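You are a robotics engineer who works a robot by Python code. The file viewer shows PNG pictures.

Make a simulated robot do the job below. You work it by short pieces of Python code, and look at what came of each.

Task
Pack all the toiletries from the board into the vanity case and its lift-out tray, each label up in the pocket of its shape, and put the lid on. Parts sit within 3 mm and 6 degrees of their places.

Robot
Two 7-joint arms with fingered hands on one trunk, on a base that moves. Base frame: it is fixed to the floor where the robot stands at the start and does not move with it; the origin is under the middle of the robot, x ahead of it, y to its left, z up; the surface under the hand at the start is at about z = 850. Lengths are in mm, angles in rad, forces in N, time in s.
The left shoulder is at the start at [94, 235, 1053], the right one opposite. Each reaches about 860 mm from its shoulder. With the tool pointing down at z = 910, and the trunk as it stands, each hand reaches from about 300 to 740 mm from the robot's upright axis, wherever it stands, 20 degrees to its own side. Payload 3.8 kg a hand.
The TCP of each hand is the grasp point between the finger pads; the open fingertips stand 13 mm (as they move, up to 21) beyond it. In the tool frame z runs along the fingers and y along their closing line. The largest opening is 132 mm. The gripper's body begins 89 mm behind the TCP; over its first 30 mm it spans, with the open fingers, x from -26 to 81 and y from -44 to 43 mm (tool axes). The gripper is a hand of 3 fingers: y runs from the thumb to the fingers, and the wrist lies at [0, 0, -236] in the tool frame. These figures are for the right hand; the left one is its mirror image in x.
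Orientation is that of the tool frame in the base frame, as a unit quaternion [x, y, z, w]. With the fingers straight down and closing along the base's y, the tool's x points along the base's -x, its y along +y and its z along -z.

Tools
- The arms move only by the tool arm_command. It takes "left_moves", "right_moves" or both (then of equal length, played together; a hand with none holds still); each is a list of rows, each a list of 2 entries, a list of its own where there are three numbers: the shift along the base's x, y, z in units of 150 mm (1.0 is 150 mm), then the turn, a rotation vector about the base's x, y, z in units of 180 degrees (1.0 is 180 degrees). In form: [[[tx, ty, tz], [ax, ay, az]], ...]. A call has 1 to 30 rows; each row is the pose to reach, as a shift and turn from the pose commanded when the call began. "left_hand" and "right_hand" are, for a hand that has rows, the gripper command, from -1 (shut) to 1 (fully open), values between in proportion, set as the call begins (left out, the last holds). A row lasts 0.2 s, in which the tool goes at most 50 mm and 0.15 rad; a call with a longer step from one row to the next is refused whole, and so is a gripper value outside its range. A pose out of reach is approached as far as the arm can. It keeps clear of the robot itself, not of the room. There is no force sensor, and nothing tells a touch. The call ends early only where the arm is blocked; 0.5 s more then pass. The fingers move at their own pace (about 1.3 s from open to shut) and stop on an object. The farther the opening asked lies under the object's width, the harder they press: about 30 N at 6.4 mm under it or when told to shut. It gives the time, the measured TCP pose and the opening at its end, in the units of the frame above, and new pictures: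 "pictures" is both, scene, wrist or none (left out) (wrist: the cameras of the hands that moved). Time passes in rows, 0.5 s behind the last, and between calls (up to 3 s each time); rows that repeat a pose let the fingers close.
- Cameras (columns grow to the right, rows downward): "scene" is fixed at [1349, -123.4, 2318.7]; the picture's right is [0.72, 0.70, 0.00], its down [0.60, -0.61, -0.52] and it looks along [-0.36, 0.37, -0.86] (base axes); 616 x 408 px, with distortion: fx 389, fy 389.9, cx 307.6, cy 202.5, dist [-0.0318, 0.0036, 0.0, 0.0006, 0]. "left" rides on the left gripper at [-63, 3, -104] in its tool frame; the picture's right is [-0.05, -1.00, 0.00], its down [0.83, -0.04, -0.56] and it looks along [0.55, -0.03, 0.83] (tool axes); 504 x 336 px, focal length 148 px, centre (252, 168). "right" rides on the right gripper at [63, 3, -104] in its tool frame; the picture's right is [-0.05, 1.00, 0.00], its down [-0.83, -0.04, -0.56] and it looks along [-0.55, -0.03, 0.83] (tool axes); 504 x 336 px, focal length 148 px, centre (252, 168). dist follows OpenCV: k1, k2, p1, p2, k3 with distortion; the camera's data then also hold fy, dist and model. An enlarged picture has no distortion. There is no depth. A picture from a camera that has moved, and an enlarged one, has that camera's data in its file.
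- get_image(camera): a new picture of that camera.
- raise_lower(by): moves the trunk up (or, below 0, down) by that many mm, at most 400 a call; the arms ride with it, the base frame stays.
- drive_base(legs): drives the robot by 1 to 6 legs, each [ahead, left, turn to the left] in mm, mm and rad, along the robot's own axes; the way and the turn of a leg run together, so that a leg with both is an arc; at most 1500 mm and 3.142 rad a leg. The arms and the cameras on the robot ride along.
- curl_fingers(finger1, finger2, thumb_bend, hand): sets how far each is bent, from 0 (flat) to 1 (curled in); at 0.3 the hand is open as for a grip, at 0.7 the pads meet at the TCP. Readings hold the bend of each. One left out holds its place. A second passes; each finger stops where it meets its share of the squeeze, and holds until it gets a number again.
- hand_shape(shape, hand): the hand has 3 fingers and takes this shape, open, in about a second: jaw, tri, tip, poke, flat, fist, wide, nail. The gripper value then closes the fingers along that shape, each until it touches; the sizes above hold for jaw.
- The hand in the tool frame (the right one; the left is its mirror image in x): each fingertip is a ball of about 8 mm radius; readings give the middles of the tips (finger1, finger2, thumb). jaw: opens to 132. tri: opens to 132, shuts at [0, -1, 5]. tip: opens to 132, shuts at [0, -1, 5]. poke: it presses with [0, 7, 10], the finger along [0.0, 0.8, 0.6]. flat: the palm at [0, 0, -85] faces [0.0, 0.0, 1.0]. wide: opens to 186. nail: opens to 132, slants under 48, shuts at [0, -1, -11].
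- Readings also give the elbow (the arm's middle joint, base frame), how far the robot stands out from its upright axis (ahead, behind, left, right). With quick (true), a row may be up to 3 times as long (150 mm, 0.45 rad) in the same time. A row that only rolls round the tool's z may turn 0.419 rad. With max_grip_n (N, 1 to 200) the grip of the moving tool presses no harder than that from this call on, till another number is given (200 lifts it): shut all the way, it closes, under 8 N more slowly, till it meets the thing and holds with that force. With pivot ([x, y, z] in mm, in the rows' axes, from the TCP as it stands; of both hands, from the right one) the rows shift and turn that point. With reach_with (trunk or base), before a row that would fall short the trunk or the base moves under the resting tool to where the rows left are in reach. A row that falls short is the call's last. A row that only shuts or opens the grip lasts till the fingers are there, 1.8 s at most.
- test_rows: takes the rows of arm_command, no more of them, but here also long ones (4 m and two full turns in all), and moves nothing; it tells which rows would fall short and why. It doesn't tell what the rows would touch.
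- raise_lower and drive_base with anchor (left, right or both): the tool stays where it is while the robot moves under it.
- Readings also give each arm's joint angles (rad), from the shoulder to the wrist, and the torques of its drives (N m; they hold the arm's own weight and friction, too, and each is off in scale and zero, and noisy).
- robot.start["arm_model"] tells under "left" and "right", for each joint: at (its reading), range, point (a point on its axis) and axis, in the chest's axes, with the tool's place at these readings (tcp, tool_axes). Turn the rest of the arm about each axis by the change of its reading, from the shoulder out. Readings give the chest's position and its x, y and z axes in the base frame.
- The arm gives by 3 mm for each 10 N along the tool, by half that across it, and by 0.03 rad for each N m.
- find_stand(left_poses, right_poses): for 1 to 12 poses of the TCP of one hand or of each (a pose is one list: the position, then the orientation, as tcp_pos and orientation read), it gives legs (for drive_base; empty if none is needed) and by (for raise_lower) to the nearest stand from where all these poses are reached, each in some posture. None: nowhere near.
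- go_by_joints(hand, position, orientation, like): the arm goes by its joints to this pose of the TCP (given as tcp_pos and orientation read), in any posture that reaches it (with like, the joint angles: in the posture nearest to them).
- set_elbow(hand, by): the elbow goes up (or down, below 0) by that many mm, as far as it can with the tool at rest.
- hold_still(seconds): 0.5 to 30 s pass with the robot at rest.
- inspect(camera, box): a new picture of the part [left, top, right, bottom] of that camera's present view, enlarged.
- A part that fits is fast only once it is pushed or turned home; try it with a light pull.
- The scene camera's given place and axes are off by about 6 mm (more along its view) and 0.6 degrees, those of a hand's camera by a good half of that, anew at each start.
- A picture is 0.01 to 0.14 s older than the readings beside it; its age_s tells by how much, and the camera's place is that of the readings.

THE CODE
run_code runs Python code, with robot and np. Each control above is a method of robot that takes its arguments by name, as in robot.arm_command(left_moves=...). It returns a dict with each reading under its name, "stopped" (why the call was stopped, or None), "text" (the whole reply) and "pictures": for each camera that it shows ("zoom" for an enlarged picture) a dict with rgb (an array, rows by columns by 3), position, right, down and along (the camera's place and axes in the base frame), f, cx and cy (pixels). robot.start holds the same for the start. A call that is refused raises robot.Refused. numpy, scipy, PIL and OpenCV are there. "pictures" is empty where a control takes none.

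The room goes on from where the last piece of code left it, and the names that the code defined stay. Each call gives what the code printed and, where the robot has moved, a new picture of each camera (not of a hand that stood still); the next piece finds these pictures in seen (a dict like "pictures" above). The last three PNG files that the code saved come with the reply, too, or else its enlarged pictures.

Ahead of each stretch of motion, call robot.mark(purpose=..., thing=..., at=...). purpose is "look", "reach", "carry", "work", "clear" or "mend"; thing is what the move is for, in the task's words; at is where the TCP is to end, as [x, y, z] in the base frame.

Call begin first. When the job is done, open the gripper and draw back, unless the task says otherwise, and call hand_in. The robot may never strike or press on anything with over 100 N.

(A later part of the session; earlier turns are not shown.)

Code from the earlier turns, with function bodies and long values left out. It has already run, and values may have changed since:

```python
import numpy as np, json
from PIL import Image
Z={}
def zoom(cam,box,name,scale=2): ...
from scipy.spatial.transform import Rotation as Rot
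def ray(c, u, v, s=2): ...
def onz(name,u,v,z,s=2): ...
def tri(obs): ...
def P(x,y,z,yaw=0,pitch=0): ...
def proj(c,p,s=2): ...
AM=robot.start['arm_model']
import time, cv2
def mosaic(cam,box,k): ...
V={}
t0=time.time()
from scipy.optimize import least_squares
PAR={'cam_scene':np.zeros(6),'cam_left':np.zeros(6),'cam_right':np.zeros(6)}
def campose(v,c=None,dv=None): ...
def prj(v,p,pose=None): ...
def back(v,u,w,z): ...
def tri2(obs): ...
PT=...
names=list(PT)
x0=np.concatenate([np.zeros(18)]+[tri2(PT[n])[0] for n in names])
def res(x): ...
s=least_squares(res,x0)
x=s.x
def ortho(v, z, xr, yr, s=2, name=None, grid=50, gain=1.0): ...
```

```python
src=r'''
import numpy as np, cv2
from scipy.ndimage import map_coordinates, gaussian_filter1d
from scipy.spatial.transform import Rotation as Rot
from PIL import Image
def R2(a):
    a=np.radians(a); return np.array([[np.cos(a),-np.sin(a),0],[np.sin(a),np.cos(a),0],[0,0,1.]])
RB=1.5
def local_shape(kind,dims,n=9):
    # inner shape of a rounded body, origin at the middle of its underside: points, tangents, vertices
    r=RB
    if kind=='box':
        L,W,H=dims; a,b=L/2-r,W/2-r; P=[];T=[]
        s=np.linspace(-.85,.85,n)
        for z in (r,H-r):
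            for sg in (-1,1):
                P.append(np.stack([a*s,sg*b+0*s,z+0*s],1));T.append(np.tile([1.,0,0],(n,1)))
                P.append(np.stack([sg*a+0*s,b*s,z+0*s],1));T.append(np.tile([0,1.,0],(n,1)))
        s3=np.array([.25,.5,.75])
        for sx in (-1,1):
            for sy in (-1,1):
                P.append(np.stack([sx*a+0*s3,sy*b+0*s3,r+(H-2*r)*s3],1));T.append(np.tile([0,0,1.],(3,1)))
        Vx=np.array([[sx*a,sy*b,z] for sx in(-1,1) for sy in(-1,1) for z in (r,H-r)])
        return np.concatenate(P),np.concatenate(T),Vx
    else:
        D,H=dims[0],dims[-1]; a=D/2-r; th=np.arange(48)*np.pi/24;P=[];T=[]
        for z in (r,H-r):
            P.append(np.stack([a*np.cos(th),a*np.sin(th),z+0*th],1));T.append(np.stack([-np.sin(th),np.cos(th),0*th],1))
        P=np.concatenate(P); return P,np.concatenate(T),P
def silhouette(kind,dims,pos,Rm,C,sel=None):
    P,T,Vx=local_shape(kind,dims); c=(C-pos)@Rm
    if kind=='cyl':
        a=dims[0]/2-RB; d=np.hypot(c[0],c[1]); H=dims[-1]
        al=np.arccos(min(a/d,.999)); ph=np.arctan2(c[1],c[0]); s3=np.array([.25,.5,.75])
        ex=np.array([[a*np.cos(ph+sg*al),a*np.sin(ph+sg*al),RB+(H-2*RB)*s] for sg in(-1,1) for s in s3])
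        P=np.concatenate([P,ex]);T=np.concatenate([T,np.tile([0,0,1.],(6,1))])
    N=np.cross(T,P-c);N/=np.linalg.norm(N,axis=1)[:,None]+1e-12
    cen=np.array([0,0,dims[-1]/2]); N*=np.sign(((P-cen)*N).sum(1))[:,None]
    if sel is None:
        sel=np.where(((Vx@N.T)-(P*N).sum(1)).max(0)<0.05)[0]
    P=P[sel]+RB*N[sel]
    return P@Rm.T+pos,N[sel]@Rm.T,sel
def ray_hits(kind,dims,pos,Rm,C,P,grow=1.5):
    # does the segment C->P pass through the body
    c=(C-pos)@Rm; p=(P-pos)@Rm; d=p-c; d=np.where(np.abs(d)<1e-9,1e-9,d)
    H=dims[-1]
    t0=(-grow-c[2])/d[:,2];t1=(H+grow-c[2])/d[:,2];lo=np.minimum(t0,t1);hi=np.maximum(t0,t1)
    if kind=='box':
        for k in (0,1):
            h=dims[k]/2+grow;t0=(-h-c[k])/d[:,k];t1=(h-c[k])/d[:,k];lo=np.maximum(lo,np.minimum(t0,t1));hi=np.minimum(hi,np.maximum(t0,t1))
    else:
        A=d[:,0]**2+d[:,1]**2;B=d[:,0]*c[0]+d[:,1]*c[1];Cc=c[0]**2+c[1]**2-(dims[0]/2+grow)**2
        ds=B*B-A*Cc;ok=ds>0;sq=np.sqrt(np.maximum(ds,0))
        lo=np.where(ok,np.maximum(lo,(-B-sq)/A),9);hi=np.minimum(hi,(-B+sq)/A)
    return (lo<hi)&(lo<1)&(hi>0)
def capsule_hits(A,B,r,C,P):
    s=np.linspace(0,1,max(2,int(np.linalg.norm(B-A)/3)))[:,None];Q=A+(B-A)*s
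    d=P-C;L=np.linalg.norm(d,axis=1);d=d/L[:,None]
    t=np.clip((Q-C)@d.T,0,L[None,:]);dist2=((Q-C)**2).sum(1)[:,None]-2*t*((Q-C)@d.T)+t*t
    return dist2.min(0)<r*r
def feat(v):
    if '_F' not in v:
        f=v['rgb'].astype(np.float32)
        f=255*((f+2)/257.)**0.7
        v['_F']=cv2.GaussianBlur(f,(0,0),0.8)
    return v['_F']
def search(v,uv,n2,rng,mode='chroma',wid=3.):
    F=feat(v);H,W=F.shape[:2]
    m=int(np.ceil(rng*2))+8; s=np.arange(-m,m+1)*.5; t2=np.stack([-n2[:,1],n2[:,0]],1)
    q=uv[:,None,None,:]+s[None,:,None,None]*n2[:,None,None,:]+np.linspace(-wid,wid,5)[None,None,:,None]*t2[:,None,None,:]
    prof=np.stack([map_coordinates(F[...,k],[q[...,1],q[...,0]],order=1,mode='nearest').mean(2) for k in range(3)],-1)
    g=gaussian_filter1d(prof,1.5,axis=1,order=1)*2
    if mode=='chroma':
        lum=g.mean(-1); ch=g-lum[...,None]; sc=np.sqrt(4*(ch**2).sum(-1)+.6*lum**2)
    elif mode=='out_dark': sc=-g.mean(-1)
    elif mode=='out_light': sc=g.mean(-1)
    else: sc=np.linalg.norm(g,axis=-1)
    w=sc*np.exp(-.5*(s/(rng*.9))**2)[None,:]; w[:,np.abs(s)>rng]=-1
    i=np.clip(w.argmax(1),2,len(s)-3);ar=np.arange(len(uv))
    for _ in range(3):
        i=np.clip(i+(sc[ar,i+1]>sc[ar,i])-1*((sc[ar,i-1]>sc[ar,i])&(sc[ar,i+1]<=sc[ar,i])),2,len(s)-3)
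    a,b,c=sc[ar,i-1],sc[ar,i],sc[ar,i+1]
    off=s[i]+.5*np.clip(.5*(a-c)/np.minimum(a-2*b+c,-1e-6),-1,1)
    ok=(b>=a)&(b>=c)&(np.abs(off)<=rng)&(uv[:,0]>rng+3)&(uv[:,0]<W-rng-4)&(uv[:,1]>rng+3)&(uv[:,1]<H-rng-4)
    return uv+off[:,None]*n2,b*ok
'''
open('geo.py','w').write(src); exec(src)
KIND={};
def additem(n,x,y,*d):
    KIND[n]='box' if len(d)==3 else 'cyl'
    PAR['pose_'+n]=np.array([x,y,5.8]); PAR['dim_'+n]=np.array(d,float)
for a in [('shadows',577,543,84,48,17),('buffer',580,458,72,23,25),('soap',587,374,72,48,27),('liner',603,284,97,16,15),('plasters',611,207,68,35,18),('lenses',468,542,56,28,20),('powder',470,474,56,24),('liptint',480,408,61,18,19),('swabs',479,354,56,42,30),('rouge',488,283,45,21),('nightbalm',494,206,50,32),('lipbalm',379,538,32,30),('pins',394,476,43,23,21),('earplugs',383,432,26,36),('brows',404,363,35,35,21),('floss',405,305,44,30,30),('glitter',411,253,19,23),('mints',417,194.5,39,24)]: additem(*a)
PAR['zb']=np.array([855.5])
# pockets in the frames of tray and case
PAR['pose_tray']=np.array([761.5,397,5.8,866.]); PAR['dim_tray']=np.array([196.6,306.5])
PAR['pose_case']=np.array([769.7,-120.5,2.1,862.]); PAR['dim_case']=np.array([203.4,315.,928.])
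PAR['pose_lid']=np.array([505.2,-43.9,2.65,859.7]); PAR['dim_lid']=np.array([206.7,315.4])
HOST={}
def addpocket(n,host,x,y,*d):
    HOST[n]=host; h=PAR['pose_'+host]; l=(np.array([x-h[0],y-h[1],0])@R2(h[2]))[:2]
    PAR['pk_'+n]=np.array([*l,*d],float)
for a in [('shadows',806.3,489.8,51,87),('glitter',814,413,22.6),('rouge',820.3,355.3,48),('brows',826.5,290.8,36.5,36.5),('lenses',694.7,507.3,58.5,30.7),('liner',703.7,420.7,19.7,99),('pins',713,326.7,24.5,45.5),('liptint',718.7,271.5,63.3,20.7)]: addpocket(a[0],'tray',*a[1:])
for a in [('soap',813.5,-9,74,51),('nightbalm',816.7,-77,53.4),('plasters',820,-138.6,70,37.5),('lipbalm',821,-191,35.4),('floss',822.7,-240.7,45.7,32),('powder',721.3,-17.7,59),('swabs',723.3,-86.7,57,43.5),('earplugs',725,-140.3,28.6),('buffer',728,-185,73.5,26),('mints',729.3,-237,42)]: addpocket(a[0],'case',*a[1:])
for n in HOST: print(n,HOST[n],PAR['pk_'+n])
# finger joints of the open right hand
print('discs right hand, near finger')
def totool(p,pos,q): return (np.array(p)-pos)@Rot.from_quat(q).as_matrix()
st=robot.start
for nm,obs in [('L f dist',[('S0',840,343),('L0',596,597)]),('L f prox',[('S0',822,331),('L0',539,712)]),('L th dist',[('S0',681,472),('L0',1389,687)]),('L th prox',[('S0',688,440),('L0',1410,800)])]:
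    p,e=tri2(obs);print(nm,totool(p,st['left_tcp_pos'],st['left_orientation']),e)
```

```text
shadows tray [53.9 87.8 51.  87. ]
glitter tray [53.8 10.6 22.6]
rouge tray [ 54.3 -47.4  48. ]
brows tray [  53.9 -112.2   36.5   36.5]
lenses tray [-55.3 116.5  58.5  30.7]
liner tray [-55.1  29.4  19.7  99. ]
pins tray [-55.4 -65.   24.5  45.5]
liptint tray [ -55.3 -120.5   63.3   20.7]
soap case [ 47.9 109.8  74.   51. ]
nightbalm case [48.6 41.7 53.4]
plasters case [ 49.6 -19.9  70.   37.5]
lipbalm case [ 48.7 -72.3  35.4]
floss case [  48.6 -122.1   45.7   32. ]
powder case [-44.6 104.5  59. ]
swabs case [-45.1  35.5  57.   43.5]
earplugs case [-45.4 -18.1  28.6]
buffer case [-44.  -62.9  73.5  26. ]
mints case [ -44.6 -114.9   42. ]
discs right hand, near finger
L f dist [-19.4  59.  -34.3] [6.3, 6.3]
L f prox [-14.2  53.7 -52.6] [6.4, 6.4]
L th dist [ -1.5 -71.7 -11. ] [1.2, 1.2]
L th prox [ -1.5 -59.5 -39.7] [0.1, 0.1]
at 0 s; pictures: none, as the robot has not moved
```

```python
src2=r'''
def tcp(st,h): return np.array(st[h+'_tcp_pos'],float),Rot.from_quat(st[h+'_orientation']).as_matrix()
def hand_caps(st,h,own=False):
    p,R=tcp(st,h); caps=[]; sx=1 if h=='right' else -1
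    for i,t in enumerate(st[h+'_fingertips']):
        t=np.array(t,float); b=np.array([t[0],35*(1 if i<2 else -1),-89.]); sg=1 if i<2 else -1
        k=(t*.52+b*.48)+[0,sg*5,0]
        caps+= [(t,k,12.),(k,b,16.)]
    if not own:
        caps+=[(np.array([0,0,-115.]),np.array([0,0,-240.]),52.),(np.array([sx*63.,3,-108]),np.array([sx*20.,3,-130]),24.)]
    out=[(p+R@a,p+R@b,r) for a,b,r in caps]
    if not own: out.append((p+R@np.array([0,0,-236.]),np.array(st[h+'_elbow'],float),55.))
    return out
def item_pose(n,where,G):
    if where=='board':
        q=G('pose_'+n); return np.array([q[0],q[1],G('zb')[0]]),R2(q[2])
    if where=='pocket':
        q=G('in_'+n); h=G('pose_'+HOST[n]); Rm=R2(h[2])
        return np.array([h[0],h[1],h[3]-G('depth_'+HOST[n])[0]])+Rm@np.array([q[0],q[1],0]),R2(h[2]+q[2])
def visible(v,P,skip=None,incase=False):
    C=campose(v)[0]; ok=np.ones(len(P),bool)
    for h in ('left','right'):
        for a,b,r in hand_caps(v['st'],h,own=(v['cam']==h)): ok&=~capsule_hits(a,b,r,C,P)
    if v['cam']!='scene':
        uv=prj(v,P); ok&=((uv[:,1]-v['cy'])/v['f']<0.76)
        ok&=((P-C)@campose(v)[1][:,2])>10
    G=lambda k:PAR[v.get('alias',{}).get(k,k)]
    for n,w in v['where'].items():
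        if n==skip or w is None: continue
        if w in('left','right'):
            p,R=tcp(v['st'],w); g=PAR['grip_'+n]; pos=p+R@g[:3]; Rm=R@GR0[n]@Rot.from_rotvec(np.radians(g[3:])).as_matrix()
        else: pos,Rm=item_pose(n,w,G)
        ok&=~ray_hits(KIND[n],PAR['dim_'+n],pos,Rm,C,P,grow=2.)
    if incase:
        h=G('pose_case');d=PAR['dim_case'];t=(d[2]-C[2])/(P[:,2]-C[2]);q=(C+(P-C)*t[:,None]-[h[0],h[1],0])@R2(h[2])
        ok&=(np.abs(q[:,0])<d[0]/2-6)&(np.abs(q[:,1])<d[1]/2-7)
    return ok
def rect_pts(a,b,n=9):
    s=np.linspace(-.85,.85,n);P=[];N=[]
    for sg in(-1,1):
        P.append(np.stack([a*s,sg*b+0*s,0*s],1));N.append(np.tile([0,sg*1.,0],(n,1)))
        P.append(np.stack([sg*a+0*s,b*s,0*s],1));N.append(np.tile([sg*1.,0,0],(n,1)))
    return np.concatenate(P),np.concatenate(N)
def model_pts(kind,n,v,G,C,sel=None):
    # points, outward normals, selection
    if kind=='item':
        w=v['where'][n]
        if w in('left','right'):
            p,R=tcp(v['st'],w); g=G('grip_'+n); pos=p+R@g[:3]; Rm=R@GR0[n]@Rot.from_rotvec(np.radians(g[3:])).as_matrix()
        else: pos,Rm=item_pose(n,w,G)
        return silhouette(KIND[n],G('dim_'+n),pos,Rm,C,sel)
    if kind=='pocket':
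        q=G('pk_'+n);h=G('pose_'+HOST[n]);Rm=R2(h[2])
        if len(q)==4: P,N=rect_pts(q[2]/2,q[3]/2)
        else:
            th=np.arange(36)*np.pi/18;N=np.stack([np.cos(th),np.sin(th),0*th],1);P=N*q[2]/2
        P=(P+[q[0],q[1],0])@Rm.T+[h[0],h[1],h[3]];N=N@Rm.T
    if kind=='outline':
        h=G('pose_'+n);d=G('dim_'+n);Rm=R2(h[2]);P,N=rect_pts(d[0]/2,d[1]/2,24)
        P=P@Rm.T+[h[0],h[1],d[2] if n=='case' else h[3]];N=N@Rm.T
    if sel is None: sel=np.arange(len(P))
    return P[sel],N[sel],sel
class Rec:
    def __init__(s,v,over=None): s.k=[];s.a=v.get('alias',{});s.o=over or {}
    def __call__(s,k):
        k=s.a.get(k,k)
        if k not in s.k: s.k.append(k)
        return s.o.get(k,PAR[k])
def vpose(v,G): return campose(v,G('cam_'+v['cam']),G('dv_'+v['name']))
def measure(vn,kind,n,rng_mm=2.,thr=2.0):
    v=V[vn];G=Rec(v);pose=vpose(v,G);C=pose[0]
    P,N,sel=model_pts(kind,n,v,G,C)
    ok=((P-C)@pose[1][:,2])>15
    if ok.sum()<3: return None
    P,N,sel=P[ok],N[ok],sel[ok]
    uv=prj(v,P,pose);H,W=v['rgb'].shape[:2]
    ok=(uv[:,0]>0)&(uv[:,0]<W)&(uv[:,1]>0)&(uv[:,1]<H)
    if ok.sum()<3: return None
    incase=(kind=='pocket' and HOST[n]=='case') or (kind=='item' and v['where'][n]=='pocket' and HOST[n]=='case')
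    ok&=visible(v,P,skip=n if kind=='item' else None,incase=incase)
    if kind=='item': Tn=np.cross(N,P-C)
    else: Tn=np.cross(N,[0,0,1.])
    Tn/=np.linalg.norm(Tn,axis=1)[:,None]
    t2=prj(v,P+Tn*.1,pose)-uv;n2=np.stack([-t2[:,1],t2[:,0]],1);n2/=np.linalg.norm(n2,axis=1)[:,None]
    dn=((prj(v,P+N*.1,pose)-uv)*n2).sum(1)*10; n2*=np.sign(dn)[:,None]; dn=np.abs(dn)
    facing=((C-P)*N).sum(1)>0
    mode=np.array(['chroma']*len(P),object);wgt=np.ones(len(P))
    if kind=='pocket':
        mode[:]='out_dark';mode[~facing]='out_light'
        tn=np.abs(((C-P)*N).sum(1))/np.abs((C-P)[:,2])
        wall_px=tn*8*dn
        ok&=facing|(wall_px>5); wgt[~facing]=.6
        if v.get('nofar'): ok&=facing
    if kind=='outline':
        if n=='case': ok&=~facing
        else: ok&=~facing
        mode[:]='any'
    if ok.sum()<3: return None
    rng=max(2.5,rng_mm*np.median(dn[ok]))
    obs=np.zeros_like(uv);stg=np.zeros(len(P))
    for m in set(mode):
        i=np.where((mode==m)&ok)[0]
        if len(i): obs[i],stg[i]=search(v,uv[i],n2[i],rng,m)
    ok&=stg>(thr if kind=='item' else .9)
    if ok.sum()<3: return None
    return dict(vn=vn,kind=kind,n=n,sel=sel[ok],obs=obs[ok],n2=n2[ok],w=wgt[ok]*np.clip(stg[ok]/5,.4,1),keys=list(G.k),dn=dn[ok])
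def bres(b,over=None):
    v=V[b['vn']];G=Rec(v,over);pose=vpose(v,G)
    if b['kind']=='custom': return b['fn'](v,G,pose)
    P,_,_=model_pts(b['kind'],b['n'],v,G,pose[0],b['sel'])
    return ((prj(v,P,pose)-b['obs'])*b['n2']).sum(1)
PRIOR={}
def solve(blocks,free=None,iters=4,verbose=False):
    keys=[]
    for b in blocks:
        for k in b['keys']:
            if k not in keys and (free is None or free(k)): keys.append(k)
    off={};n=0
    for k in keys: off[k]=n;n+=len(PAR[k])
    for it in range(iters):
        A=np.zeros((n,n));g=np.zeros(n)
        for b in blocks:
            ks=[k for k in b['keys'] if k in off]
            if not ks: continue
            r=bres(b);J=[];idx=[]
            for k in ks:
                for j in range(len(PAR[k])):
                    p=PAR[k].copy();p[j]+=.01;J.append((bres(b,{k:p})-r)/.01);idx.append(off[k]+j)
            J=np.array(J).T;sig=b.get('sig',1.2)
            w=b['w']**2/sig**2/(1+(r/(1.3*sig))**2)
            if b['kind']!='custom': w=w*min(1,12/len(r))
            A[np.ix_(idx,idx)]+=J.T@(J*w[:,None]);g[idx]+=J.T@(w*r)
        for k in keys:
            i=off[k]+np.arange(len(PAR[k]))
            if k in PRIOR:
                m,s=PRIOR[k];s=np.broadcast_to(np.array(s,float),i.shape);A[i,i]+=1/s**2;g[i]+=(PAR[k]-m)/s**2
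            else: A[i,i]+=1/10.**2
        dx=-np.linalg.solve(A,g)
        for k in keys: PAR[k]=PAR[k]+dx[off[k]:off[k]+len(PAR[k])]
        if np.abs(dx).max()<.02: break
    cov=np.sqrt(np.diag(np.linalg.inv(A)))
    return {k:cov[off[k]:off[k]+len(PAR[k])] for k in keys}
def view_blocks(vn,rng=2.,only=None):
    v=V[vn];B=[]
    for n,w in v['where'].items():
        if only is not None and n not in only: continue
        if n in v.get('skip',()): continue
        if w is not None and (w not in('left','right') or w==v['cam']): B.append(measure(vn,'item',n,rng))
        if w!='pocket' and HOST[n] not in v.get('skip',()): B.append(measure(vn,'pocket',n,rng))
    for n in ('tray','case','lid'):
        if n not in v.get('skip',()) and (only is None or n in only): B.append(measure(vn,'outline',n,rng))
    return [b for b in B if b is not None]
def overlay(vn,B,name=None,crop=None,scale=1,gain=1.):
    v=V[vn];im=v['rgb'].copy()
    if gain!=1: im=(255*(im/255.)**(1/gain)).astype(np.uint8)
    o=np.zeros(2)
    if crop is not None: im=im[crop[1]:crop[3],crop[0]:crop[2]];o=np.array(crop[:2],float)
    im=cv2.resize(im,None,fx=scale,fy=scale,interpolation=cv2.INTER_CUBIC) if scale!=1 else np.ascontiguousarray(im)
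    for b in B:
        if b['vn']!=vn or b['kind']=='custom': continue
        r=bres(b);m=b['obs']+r[:,None]*b['n2']
        for p,q,e in zip(b['obs'],m,r):
            f=lambda p:tuple(int(x) for x in np.round(((p-o+.5)*scale-.5)*8))
            cv2.line(im,f(p),f(q),(255,0,0),1,cv2.LINE_AA,3);cv2.circle(im,f(q),10,(0,255,0) if abs(e)<1.5 else (255,255,0),-1,cv2.LINE_AA,3)
    if name: Image.fromarray(im).save(name+'.png')
    return im
'''
open('geo2.py','w').write(src2); exec(src2)
GR0={}
WHERE={n:'board' for n in KIND}
def regview(name,st):
    v=V[name];v['name']=name;v['st']={k:x for k,x in st.items() if k not in('pictures','text')};v['where']=dict(WHERE)
    PAR['dv_'+name]=np.zeros(6)
    PRIOR['dv_'+name]=(np.zeros(6),[.01]*6 if v['cam']=='scene' else [.4,.4,.4,1.2,1.2,1.2])
for k in ('S0','L0','R0'): regview(k,robot.start)
PRIOR['cam_scene']=(np.zeros(6),[4,4,8,7,7,7]);PRIOR['cam_left']=(np.zeros(6),[2,2,2,4,4,4]);PRIOR['cam_right']=(np.zeros(6),[2,2,2,4,4,4])
for n in KIND:
    if KIND[n]=='cyl': pass
for n in HOST: PRIOR['pk_'+n]=(PAR['pk_'+n].copy(),1.5)
PRIOR['pose_case']=(PAR['pose_case'].copy(),[5,5,2,4]);PRIOR['pose_tray']=(PAR['pose_tray'].copy(),[5,5,2,3]);PRIOR['pose_lid']=(PAR['pose_lid'].copy(),[5,5,2,3])
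for n in('tray','case','lid'): PRIOR['dim_'+n]=(PAR['dim_'+n].copy(),2.)
t0=time.time()
for rng in (4,3,2,1.5):
    B=sum([view_blocks(k,rng) for k in ('S0','L0','R0')],[])
    sd=solve(B,free=(lambda k:not k.startswith(('cam','dv','zb'))) if rng>3 else None)
print(time.time()-t0)
for k in ('cam_scene','cam_left','cam_right','zb','pose_tray','dim_tray','pose_case','dim_case','pose_lid','dim_lid'): print(k,PAR[k],sd[k])
for n in KIND: print(n,PAR['pose_'+n],PAR['dim_'+n],sd['dim_'+n],PAR['pk_'+n])
overlay('S0',B,'ov1',crop=(520,40,1420,780),scale=1.7);overlay('L0',B,'ov2',crop=(0,0,1500,900));overlay('R0',B,'ov3')
```

```text
20.864675760269165
cam_scene [ -1.6   0.2  12.   -2.4 -13.5  -0.7] [3.  3.  3.4 1.8 1.8 2.2]
cam_left [ 0.2 -3.  -2.   3.4  0.8 -3.2] [1.2 1.2 1.1 2.1 1.9 2.2]
cam_right [-0.4 -3.  -1.4  0.2 -0.   2.3] [1.3 1.3 1.2 1.9 1.9 2.1]
zb [856.9] [1.3]
pose_tray [761.9 397.2   5.7 866.4] [1.9 1.6 0.2 2.6]
dim_tray [197.5 306.9] [1.2 1.3]
pose_case [ 770.4 -119.3    2.   862.6] [1.5 1.4 0.2 1.2]
dim_case [203.  313.3 928.9] [1.4 0.8 1.2]
pose_lid [505.4 -44.    2.6 859.7] [1.3 1.3 0.2 1.2]
dim_lid [207.  316.5] [1.  0.8]
shadows [575.7 543.1   6.1] [84.2 40.4 12. ] [0.5 1.1 0.7] [54.  87.4 51.  87.2]
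buffer [579.5 459.7   5.8] [73.1 23.6 23.1] [0.3 0.6 0.4] [-44.  -63.6  73.9  25.8]
soap [588.3 372.1   5.9] [72.9 49.4 26.9] [0.3 0.5 0.5] [ 47.9 111.9  74.4  50. ]
liner [603.4 286.3   5.7] [90.2 14.1 17.7] [1.2 0.6 1.9] [-55.   29.2  19.7  99.1]
plasters [611.6 210.    5.5] [69.6 33.9 20.1] [0.9 0.4 1.3] [ 49.1 -20.2  69.3  37.6]
lenses [466.4 541.3   5.4] [59.  23.4 19.3] [0.6 0.9 0.5] [-55.1 116.1  58.6  30.9]
powder [467.3 475.8   6.7] [59.6 21. ] [0.5 0.4] [-44.8 103.9  59. ]
liptint [477.  411.6   5.5] [65.6 18.2 11.3] [0.5 0.8 0.6] [ -55.  -120.6   63.4   20.7]
swabs [480.5 354.1   5.7] [55.5 41.6 29.5] [0.4 0.4 0.4] [-44.8  35.   57.5  43.8]
rouge [487.6 282.9  11.3] [46.5 18.3] [0.3 0.5] [ 54.1 -47.6  48.3]
nightbalm [495.3 206.8  -1.6] [51.  31.3] [0.3 0.5] [48.4 40.9 53.3]
lipbalm [382.4 536.7   5.8] [32.5 23.1] [1.1 2.1] [ 48.5 -73.   35.4]
pins [396.7 474.7   6.1] [45.3 18.1 23.6] [1.8 1.3 2.6] [-55.  -65.2  24.7  45.6]
earplugs [387.5 430.    5.4] [26.3 40.4] [0.8 1.6] [-46.1 -18.6  26.9]
brows [400.  367.1   5.9] [33.6 34.2 18.7] [0.5 0.6 0.5] [  54.2 -112.4   36.6   36.6]
floss [405.5 306.6   5.8] [43.3 29.2 23.1] [0.4 0.5 0.4] [  48.5 -122.4   45.8   31.8]
glitter [411.1 252.8   6.8] [20.5 21.2] [0.3 0.5] [54.  11.9 20.5]
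mints [417.  193.5   0.9] [40.2 21.2] [0.3 0.5] [ -44.7 -115.5   42.3]
at 0 s; pictures: ov1.png, ov2.png, ov3.png
```

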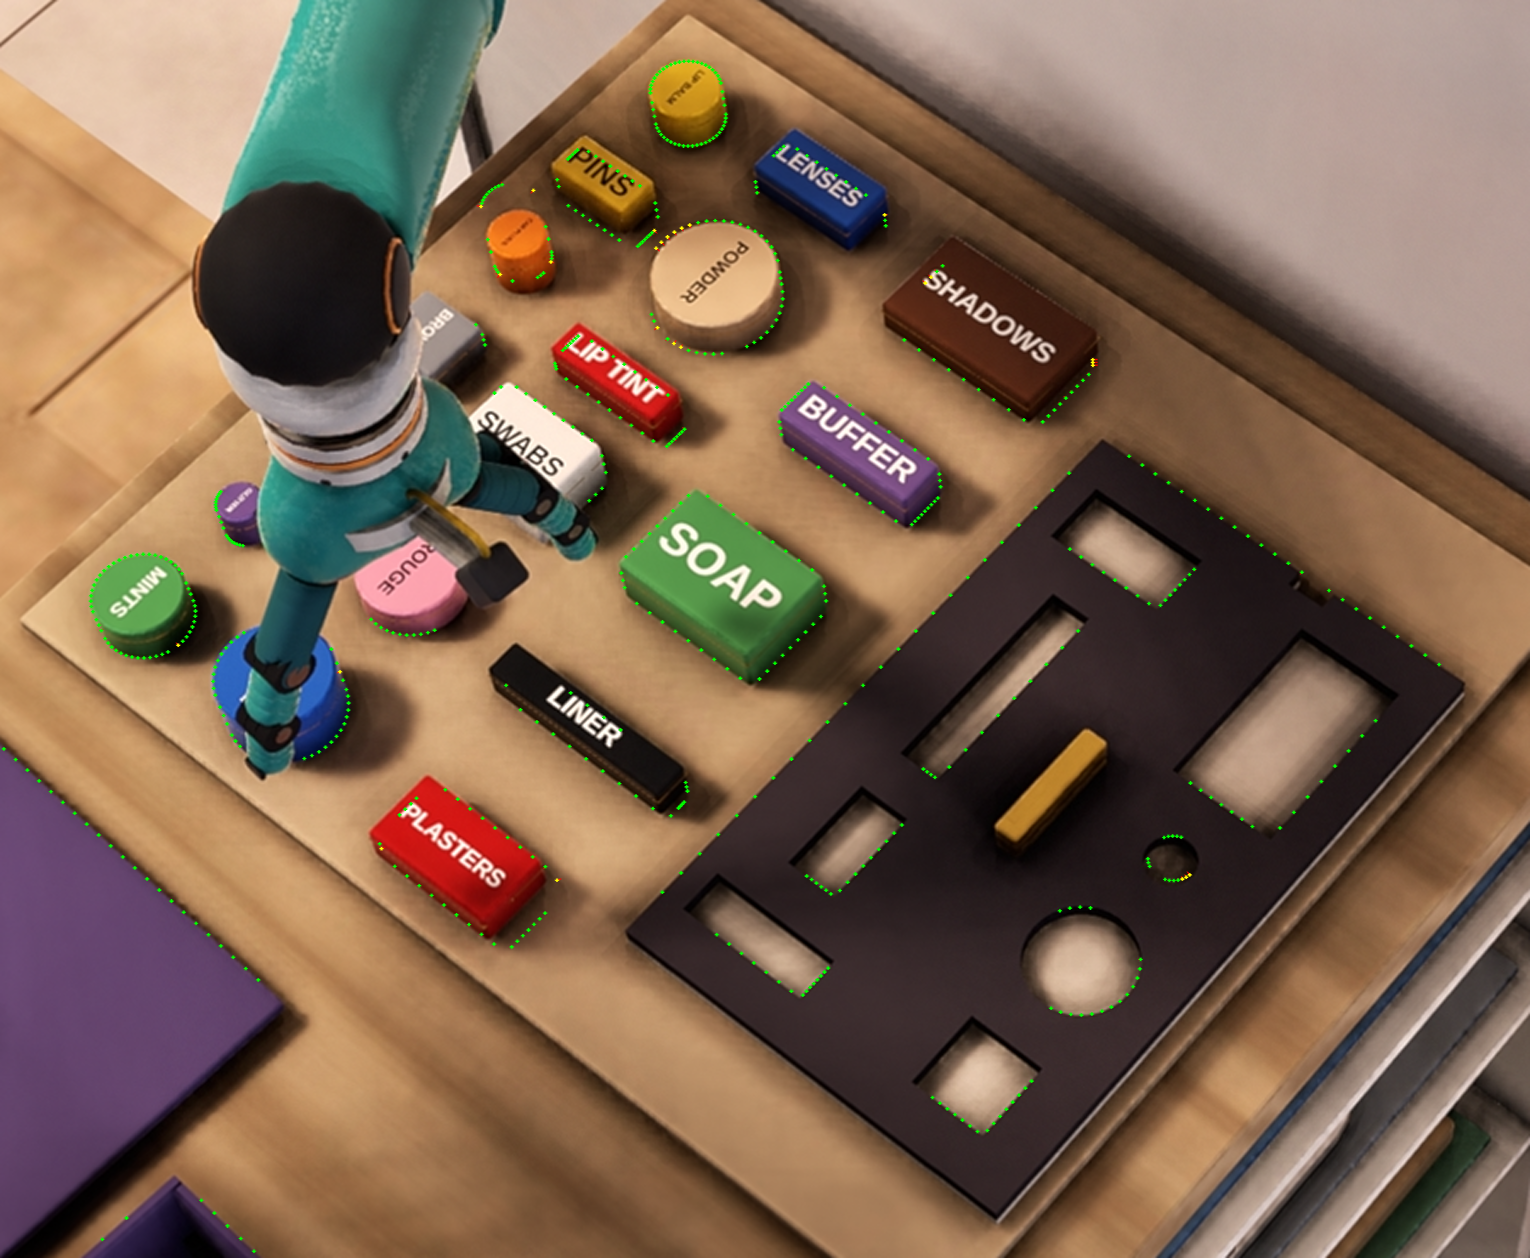

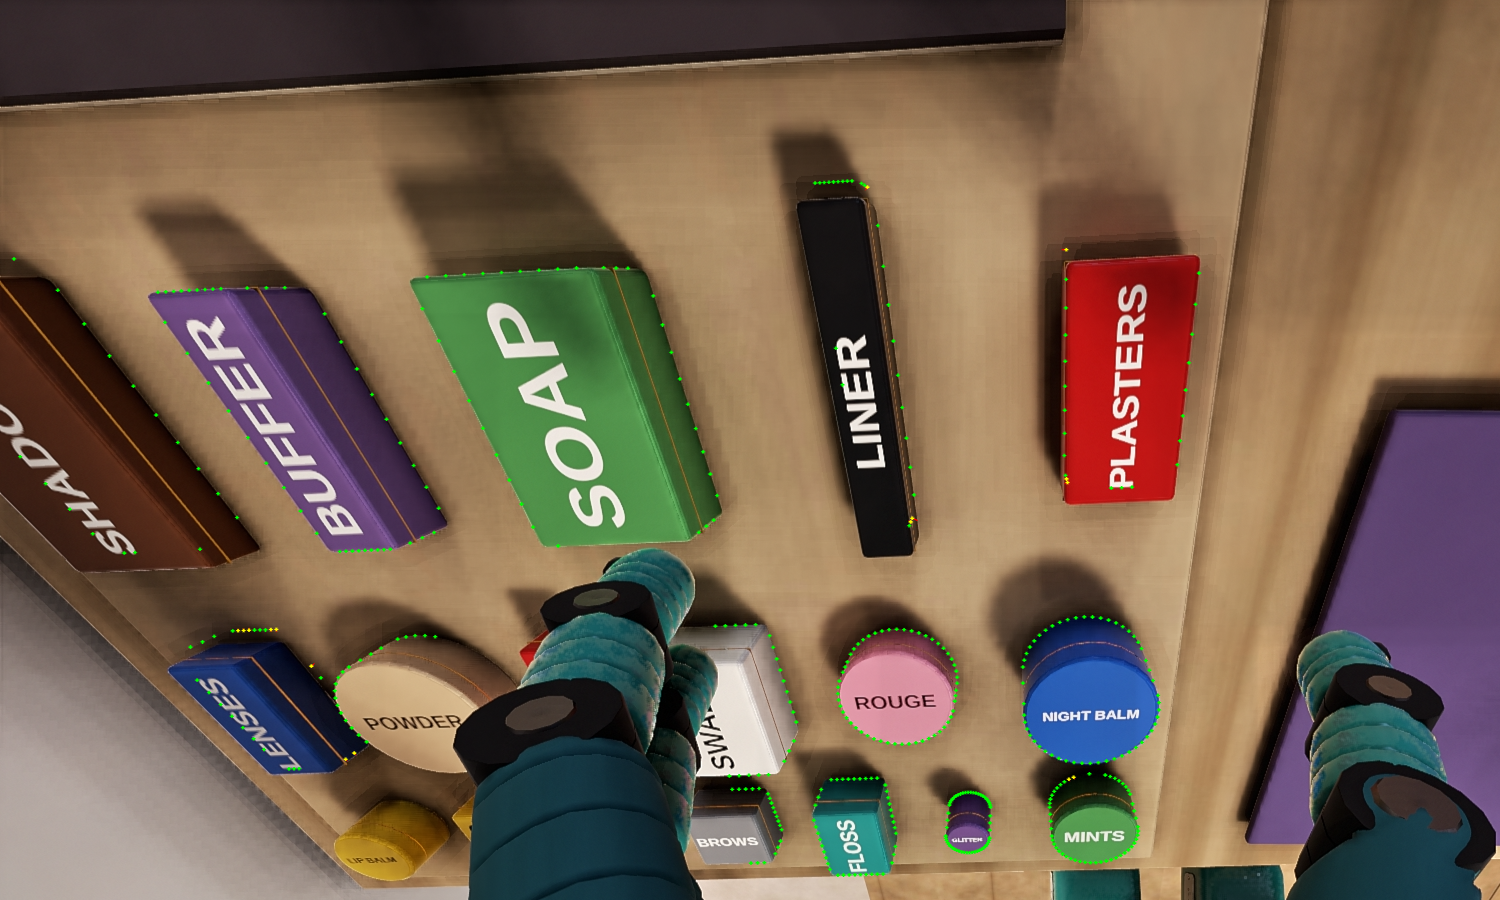

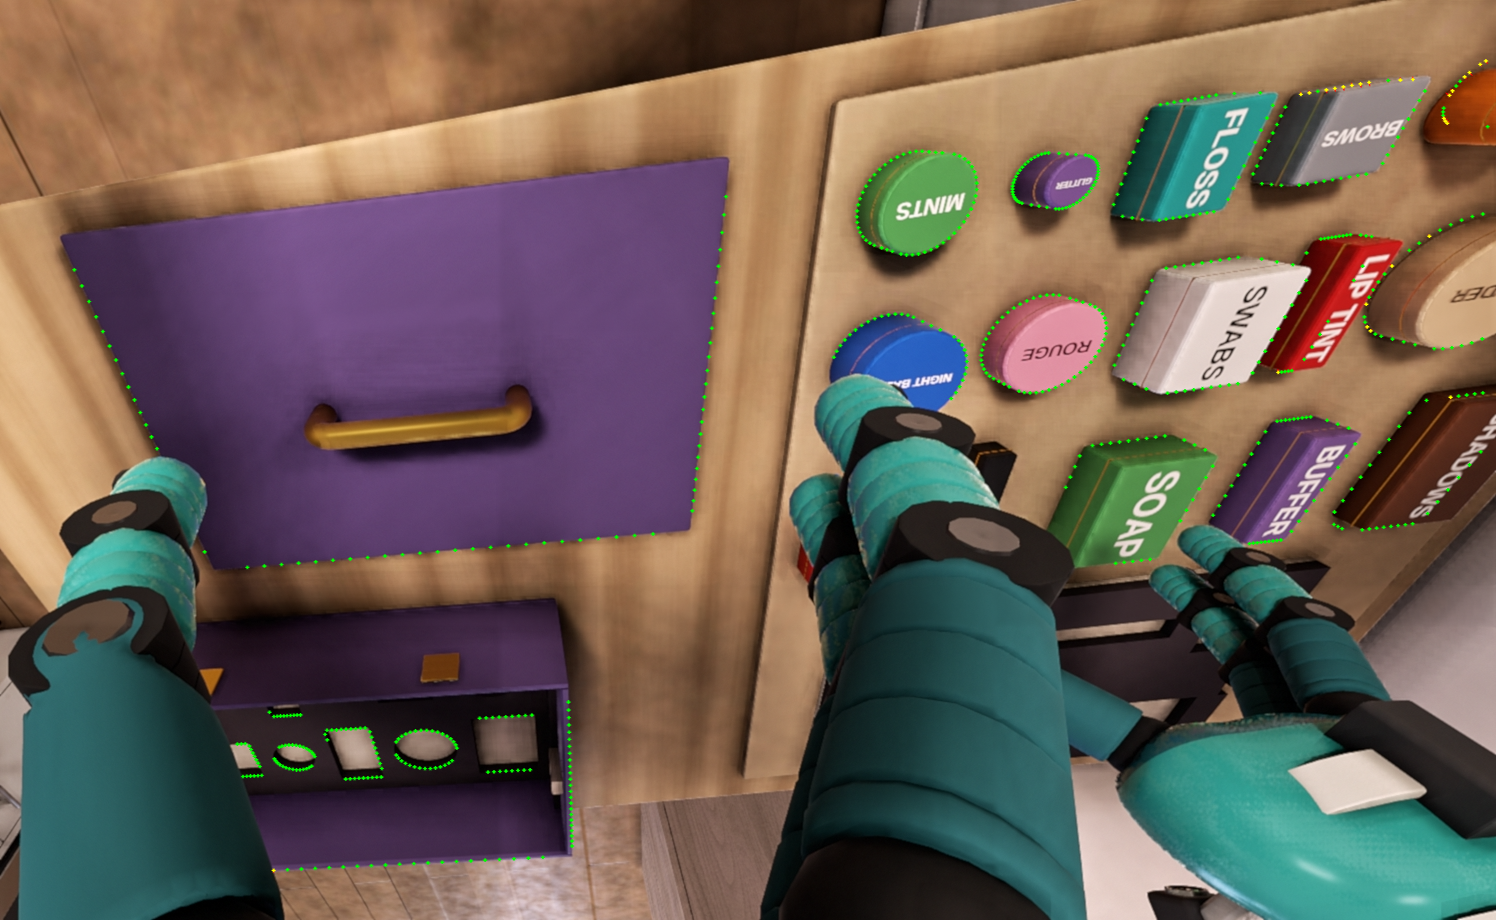

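```python
PK0={'shadows':[53.9,87.8,51,87],'glitter':[53.8,10.6,22.6],'rouge':[54.3,-47.4,48],'brows':[53.9,-112.2,36.5,36.5],'lenses':[-55.3,116.5,58.5,30.7],'liner':[-55.1,29.4,19.7,99],'pins':[-55.4,-65,24.5,45.5],'liptint':[-55.3,-120.5,63.3,20.7],'soap':[47.9,109.3,74.4,51],'earplugs':[-45.2,-18.6,28.6],'plasters':[48.5,-20.2,69.3,37.6]}
for n,q in PK0.items(): PAR['pk_'+n]=np.array(q,float)
INIT={'shadows':(577,543,17),'buffer':(580,458,25),'soap':(587,374,27),'liner':(603,284,15),'plasters':(611,207,18),'lenses':(468,542,20),'powder':(470,474,24),'liptint':(480,408,19),'swabs':(480,354,30),'rouge':(488,283,19),'nightbalm':(495,206.8,31),'lipbalm':(382,537,24),'pins':(394,476,21),'earplugs':(390,429,34),'brows':(401,366,19),'floss':(405,306,24),'glitter':(411,253,21),'mints':(417,193.5,21)}
def grad(v):
    if '_G' not in v:
        F=cv2.GaussianBlur(feat(v),(0,0),.8);lum=F.mean(-1,keepdims=True);E=np.concatenate([2*(F-lum),.77*lum],-1)
        v['_G']=(cv2.Sobel(E,cv2.CV_32F,1,0)/8,cv2.Sobel(E,cv2.CV_32F,0,1)/8)
    return v['_G']
def edge_score(v,P,N,pose,cap=8.):
    uv=prj(v,P,pose);d=prj(v,P+N*.1,pose)-uv;d/=np.linalg.norm(d,axis=-1,keepdims=True)
    gx,gy=grad(v);H,W=gx.shape[:2];i=np.clip(np.round(uv[...,1]).astype(int),0,H-1);j=np.clip(np.round(uv[...,0]).astype(int),0,W-1)
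    ins=(uv[...,0]>0)&(uv[...,0]<W)&(uv[...,1]>0)&(uv[...,1]<H)
    g=np.linalg.norm(gx[i,j]*d[...,:1]+gy[i,j]*d[...,1:],axis=-1);t=np.linalg.norm(-gx[i,j]*d[...,1:]+gy[i,j]*d[...,:1],axis=-1)
    return np.clip(g-1.5*t,0,cap)*ins
for n in KIND:
    d=np.sort(PAR['pk_'+n][2:])[::-1]-2.0
    PAR['dim_'+n]=np.array([*d,INIT[n][2]]);PAR['pose_'+n]=np.array([*INIT[n][:2],5.8])
for n in KIND:
    d=PAR['dim_'+n][:-1];best=(-1,)
    g=np.arange(-5,5.1,.5);DX,DY=np.meshgrid(g,g,indexing='ij');D=np.stack([DX,DY,0*DX],-1)[:,:,None,:]
    for H in np.arange(INIT[n][2]-7,INIT[n][2]+6.1,1.):
        sc=0;cnt=0
        for vn in('S0','L0','R0'):
            v=V[vn];pose=campose(v)
            P,N,_=silhouette(KIND[n],[*d,H],np.array([*INIT[n][:2],PAR['zb'][0]]),R2(5.8),pose[0])
            ok=visible(v,P,skip=n)
            if ok.sum()==0: continue
            sc=sc+edge_score(v,P[ok]+D,N[ok],pose).sum(-1);cnt+=len(P)
        sc=sc/cnt;i=np.unravel_index(sc.argmax(),sc.shape)
        if sc[i]>best[0]: best=(sc[i],H,DX[i],DY[i])
    PAR['dim_'+n][-1]=best[1];PAR['pose_'+n][:2]+=best[2:]
    PRIOR['dim_'+n]=(PAR['dim_'+n].copy(),[.5]*len(d)+[2]);PRIOR['pose_'+n]=(PAR['pose_'+n].copy(),[5,5,1.])
src2=src2.replace('wall_px>5','wall_px>3.2');open('geo2.py','w').write(src2);_P=PRIOR;exec(src2);PRIOR=_P
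for rng in (1.5,1.2,1.):
    B=sum([view_blocks(k,rng) for k in ('S0','L0','R0')],[])
    sd=solve(B)
for k in ('cam_scene','cam_left','cam_right','zb','pose_tray','dim_tray','pose_case','dim_case','pose_lid','dim_lid'): print(k,PAR[k],sd[k])
for n in KIND: print(n,PAR['pose_'+n],PAR['dim_'+n],sd['dim_'+n],PAR['pk_'+n])
overlay('S0',B,'ov1',crop=(520,40,1420,780),scale=1.6);overlay('L0',B,'ov2',crop=(0,150,1300,900))
```

```text
cam_scene [ -2.3  -1.9  10.6  -3.8 -12.8  -1.2] [2.9 2.9 2.6 1.7 1.7 2. ]
cam_left [ 0.3 -3.5 -2.1  2.8  0.7 -3.5] [1.  1.  1.1 1.9 1.8 2. ]
cam_right [-0.6 -3.3 -1.4 -0.8 -0.2  2.6] [1.1 1.1 1.1 1.8 1.7 2. ]
zb [856.6] [1.2]
pose_tray [762.2 397.3   5.7 866.4] [1.6 1.4 0.2 2.6]
dim_tray [197.3 307.1] [1.2 1.3]
pose_case [ 770.9 -119.6    2.   862.8] [1.3 1.2 0.2 1.1]
dim_case [203.3 313.5 929. ] [1.4 0.6 1.2]
pose_lid [505.8 -44.3   2.6 859.4] [1.1 1.  0.2 1.2]
dim_lid [207.2 316.7] [1.  0.7]
shadows [571.2 547.1   5.7] [84.6 49.1 16.9] [0.3 0.4 0.3] [54.  87.6 51.4 87.4]
buffer [579.9 459.7   5.8] [72.9 23.6 23.2] [0.2 0.4 0.3] [-44.  -63.6  73.9  25.8]
soap [588.7 372.    5.9] [72.8 49.2 27.1] [0.3 0.3 0.4] [ 47.8 109.8  74.6  51. ]
liner [597.2 287.1   5.7] [96.7 17.4 18.7] [0.3 0.3 0.7] [-55.   29.2  19.9  99.1]
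plasters [606.9 209.8   6. ] [68.1 34.9 20.4] [0.3 0.3 0.8] [ 49.2 -20.3  69.4  37.7]
lenses [461.5 546.9   5.8] [56.3 28.5 19. ] [0.3 0.4 0.4] [-54.9 116.1  58.6  30.8]
powder [468.8 476.5   5.8] [56.9 21.6] [0.3 0.4] [-44.9 104.   59.2]
liptint [475.  411.6   5.7] [61.  18.6 19.9] [0.3 0.4 0.4] [ -55.  -120.5   63.6   20.9]
swabs [480.8 354.1   5.7] [55.5 41.7 29.5] [0.3 0.3 0.3] [-44.8  35.   57.5  43.7]
rouge [488.  282.8   5.8] [46.3 18.5] [0.3 0.4] [ 54.2 -47.5  48.4]
nightbalm [495.6 206.7   5.8] [51.1 31.3] [0.3 0.4] [48.3 41.  53.5]
lipbalm [382.1 537.2   5.8] [33.4 21.3] [0.4 1.2] [ 48.4 -73.   35.6]
pins [388.2 480.1   5.8] [43.3 22.3 18.4] [0.5 0.4 1.1] [-55.  -65.2  24.8  45.6]
earplugs [393.9 426.5   5.8] [26.5 28.9] [0.3 0.9] [-45.1 -18.8  28.4]
brows [399.8 367.1   5.9] [34.5 34.5 18.4] [0.3 0.4 0.4] [  54.2 -112.3   36.8   36.8]
floss [405.8 306.5   5.7] [43.5 29.5 22.9] [0.3 0.3 0.4] [  48.4 -122.5   45.9   31.8]
glitter [411.4 252.7   5.8] [20.5 21.2] [0.3 0.4] [53.3 11.  21.1]
mints [417.2 193.4   5.8] [40.2 21.2] [0.3 0.4] [ -44.8 -115.5   42.4]
at 0 s; pictures: ov1.png, ov2.png
```

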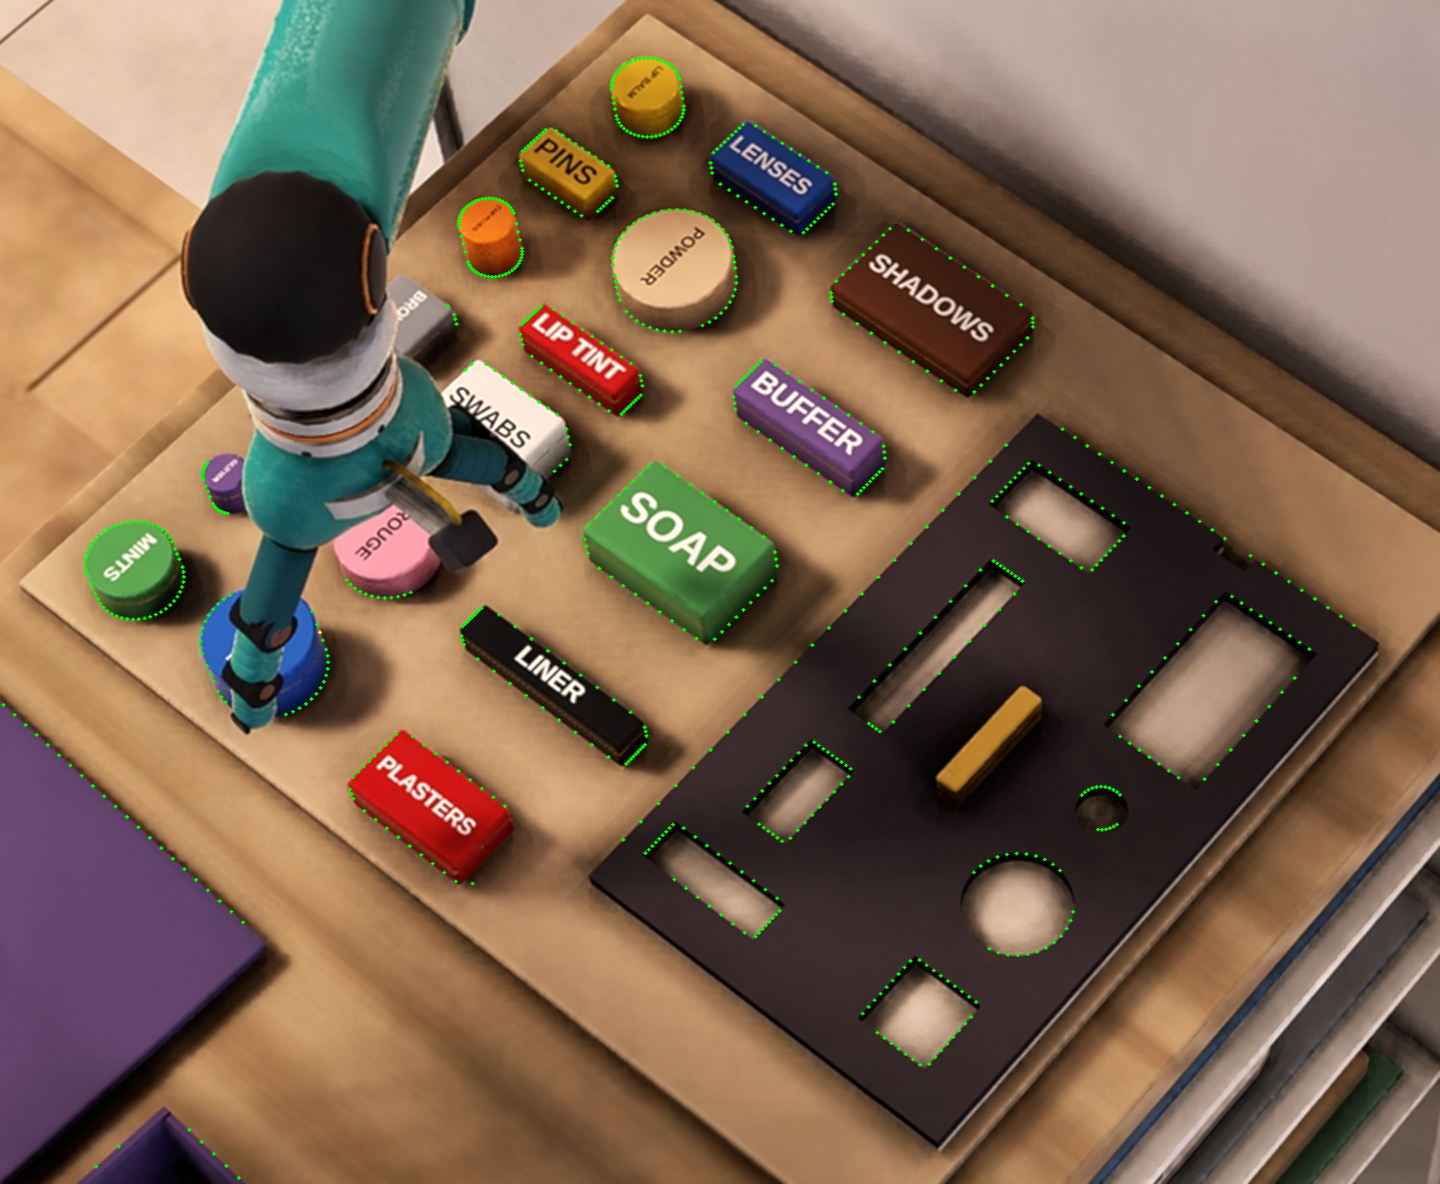

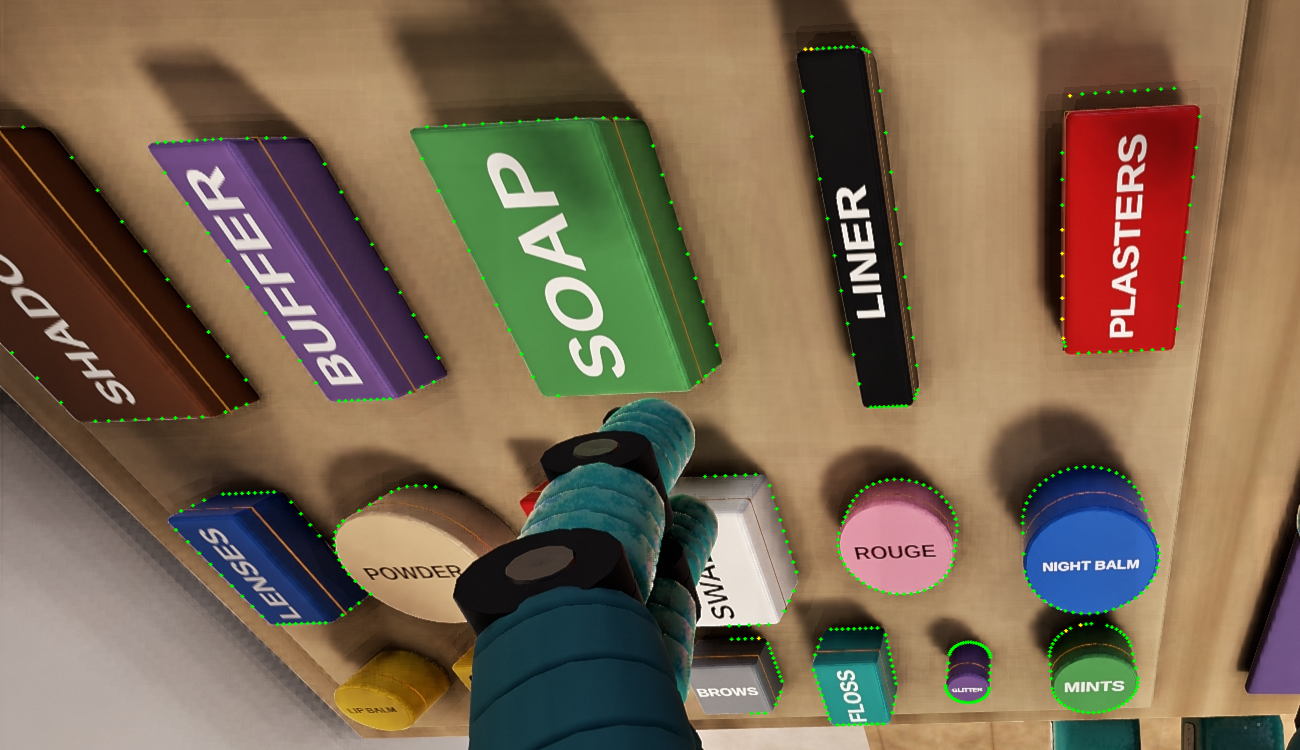

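```python
PAR['dim_plasters']=np.array([65.,35.,19.]);PAR['pose_plasters']=np.array([604.8,209.8,5.8]);PRIOR['dim_plasters']=(PAR['dim_plasters'].copy(),[2,.5,2])
for rng in (2,1.2):
    B=sum([view_blocks(k,rng) for k in ('S0','L0','R0')],[]); sd=solve(B)
print(PAR['pose_plasters'],PAR['dim_plasters'],PAR['pk_plasters'])
def ortho_f(v,z,host,xr,yr,s=3,name=None,grid=10,gain=1.):
    h=PAR['pose_'+host];Rm=R2(h[2])
    xs=xr[1]-np.arange(int((xr[1]-xr[0])*s))/s; ys=yr[1]-np.arange(int((yr[1]-yr[0])*s))/s
    X,Y=np.meshgrid(xs,ys,indexing='ij'); Pw=np.stack([X,Y,0*X],-1)@Rm.T+[h[0],h[1],z];uv=prj(v,Pw).astype(np.float32)
    im=cv2.remap(v['rgb'],uv[...,0],uv[...,1],cv2.INTER_CUBIC)
    if gain!=1: im=(255*(im/255.)**(1/gain)).astype(np.uint8)
    for gx in range(int(np.ceil(xr[0]/grid))*grid,int(xr[1])+1,grid):
        r_=int(round((xr[1]-gx)*s)); cv2.line(im,(0,r_),(12,r_),(0,255,255),1); cv2.putText(im,str(gx),(14,r_+4),0,.4,(0,255,255),1)
    for gy in range(int(np.ceil(yr[0]/grid))*grid,int(yr[1])+1,grid):
        c_=int(round((yr[1]-gy)*s)); cv2.line(im,(c_,0),(c_,12),(0,255,255),1); cv2.putText(im,str(gy),(c_-12,24),0,.4,(0,255,255),1)
    if name: Image.fromarray(im).save(name+'.png')
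    return im
ortho_f(V['S0'],929,'case',(-115,130),(-175,175),4,'o1',grid=20,gain=2.2)
z=robot.inspect(camera='right',box=[225,195,285,260])['pictures']['zoom'];Z['rc']=z
im=(255*(z['rgb']/255.)**(1/1.8)).astype(np.uint8);Image.fromarray(im).resize((1008*1,672*1),Image.BICUBIC).save('o2.png')
```

```text
[604.9 209.2   5.7] [65.3 34.6 18.9] [ 49.2 -20.3  69.4  37.8]
at 0 s; pictures: o1.png, o2.png
```

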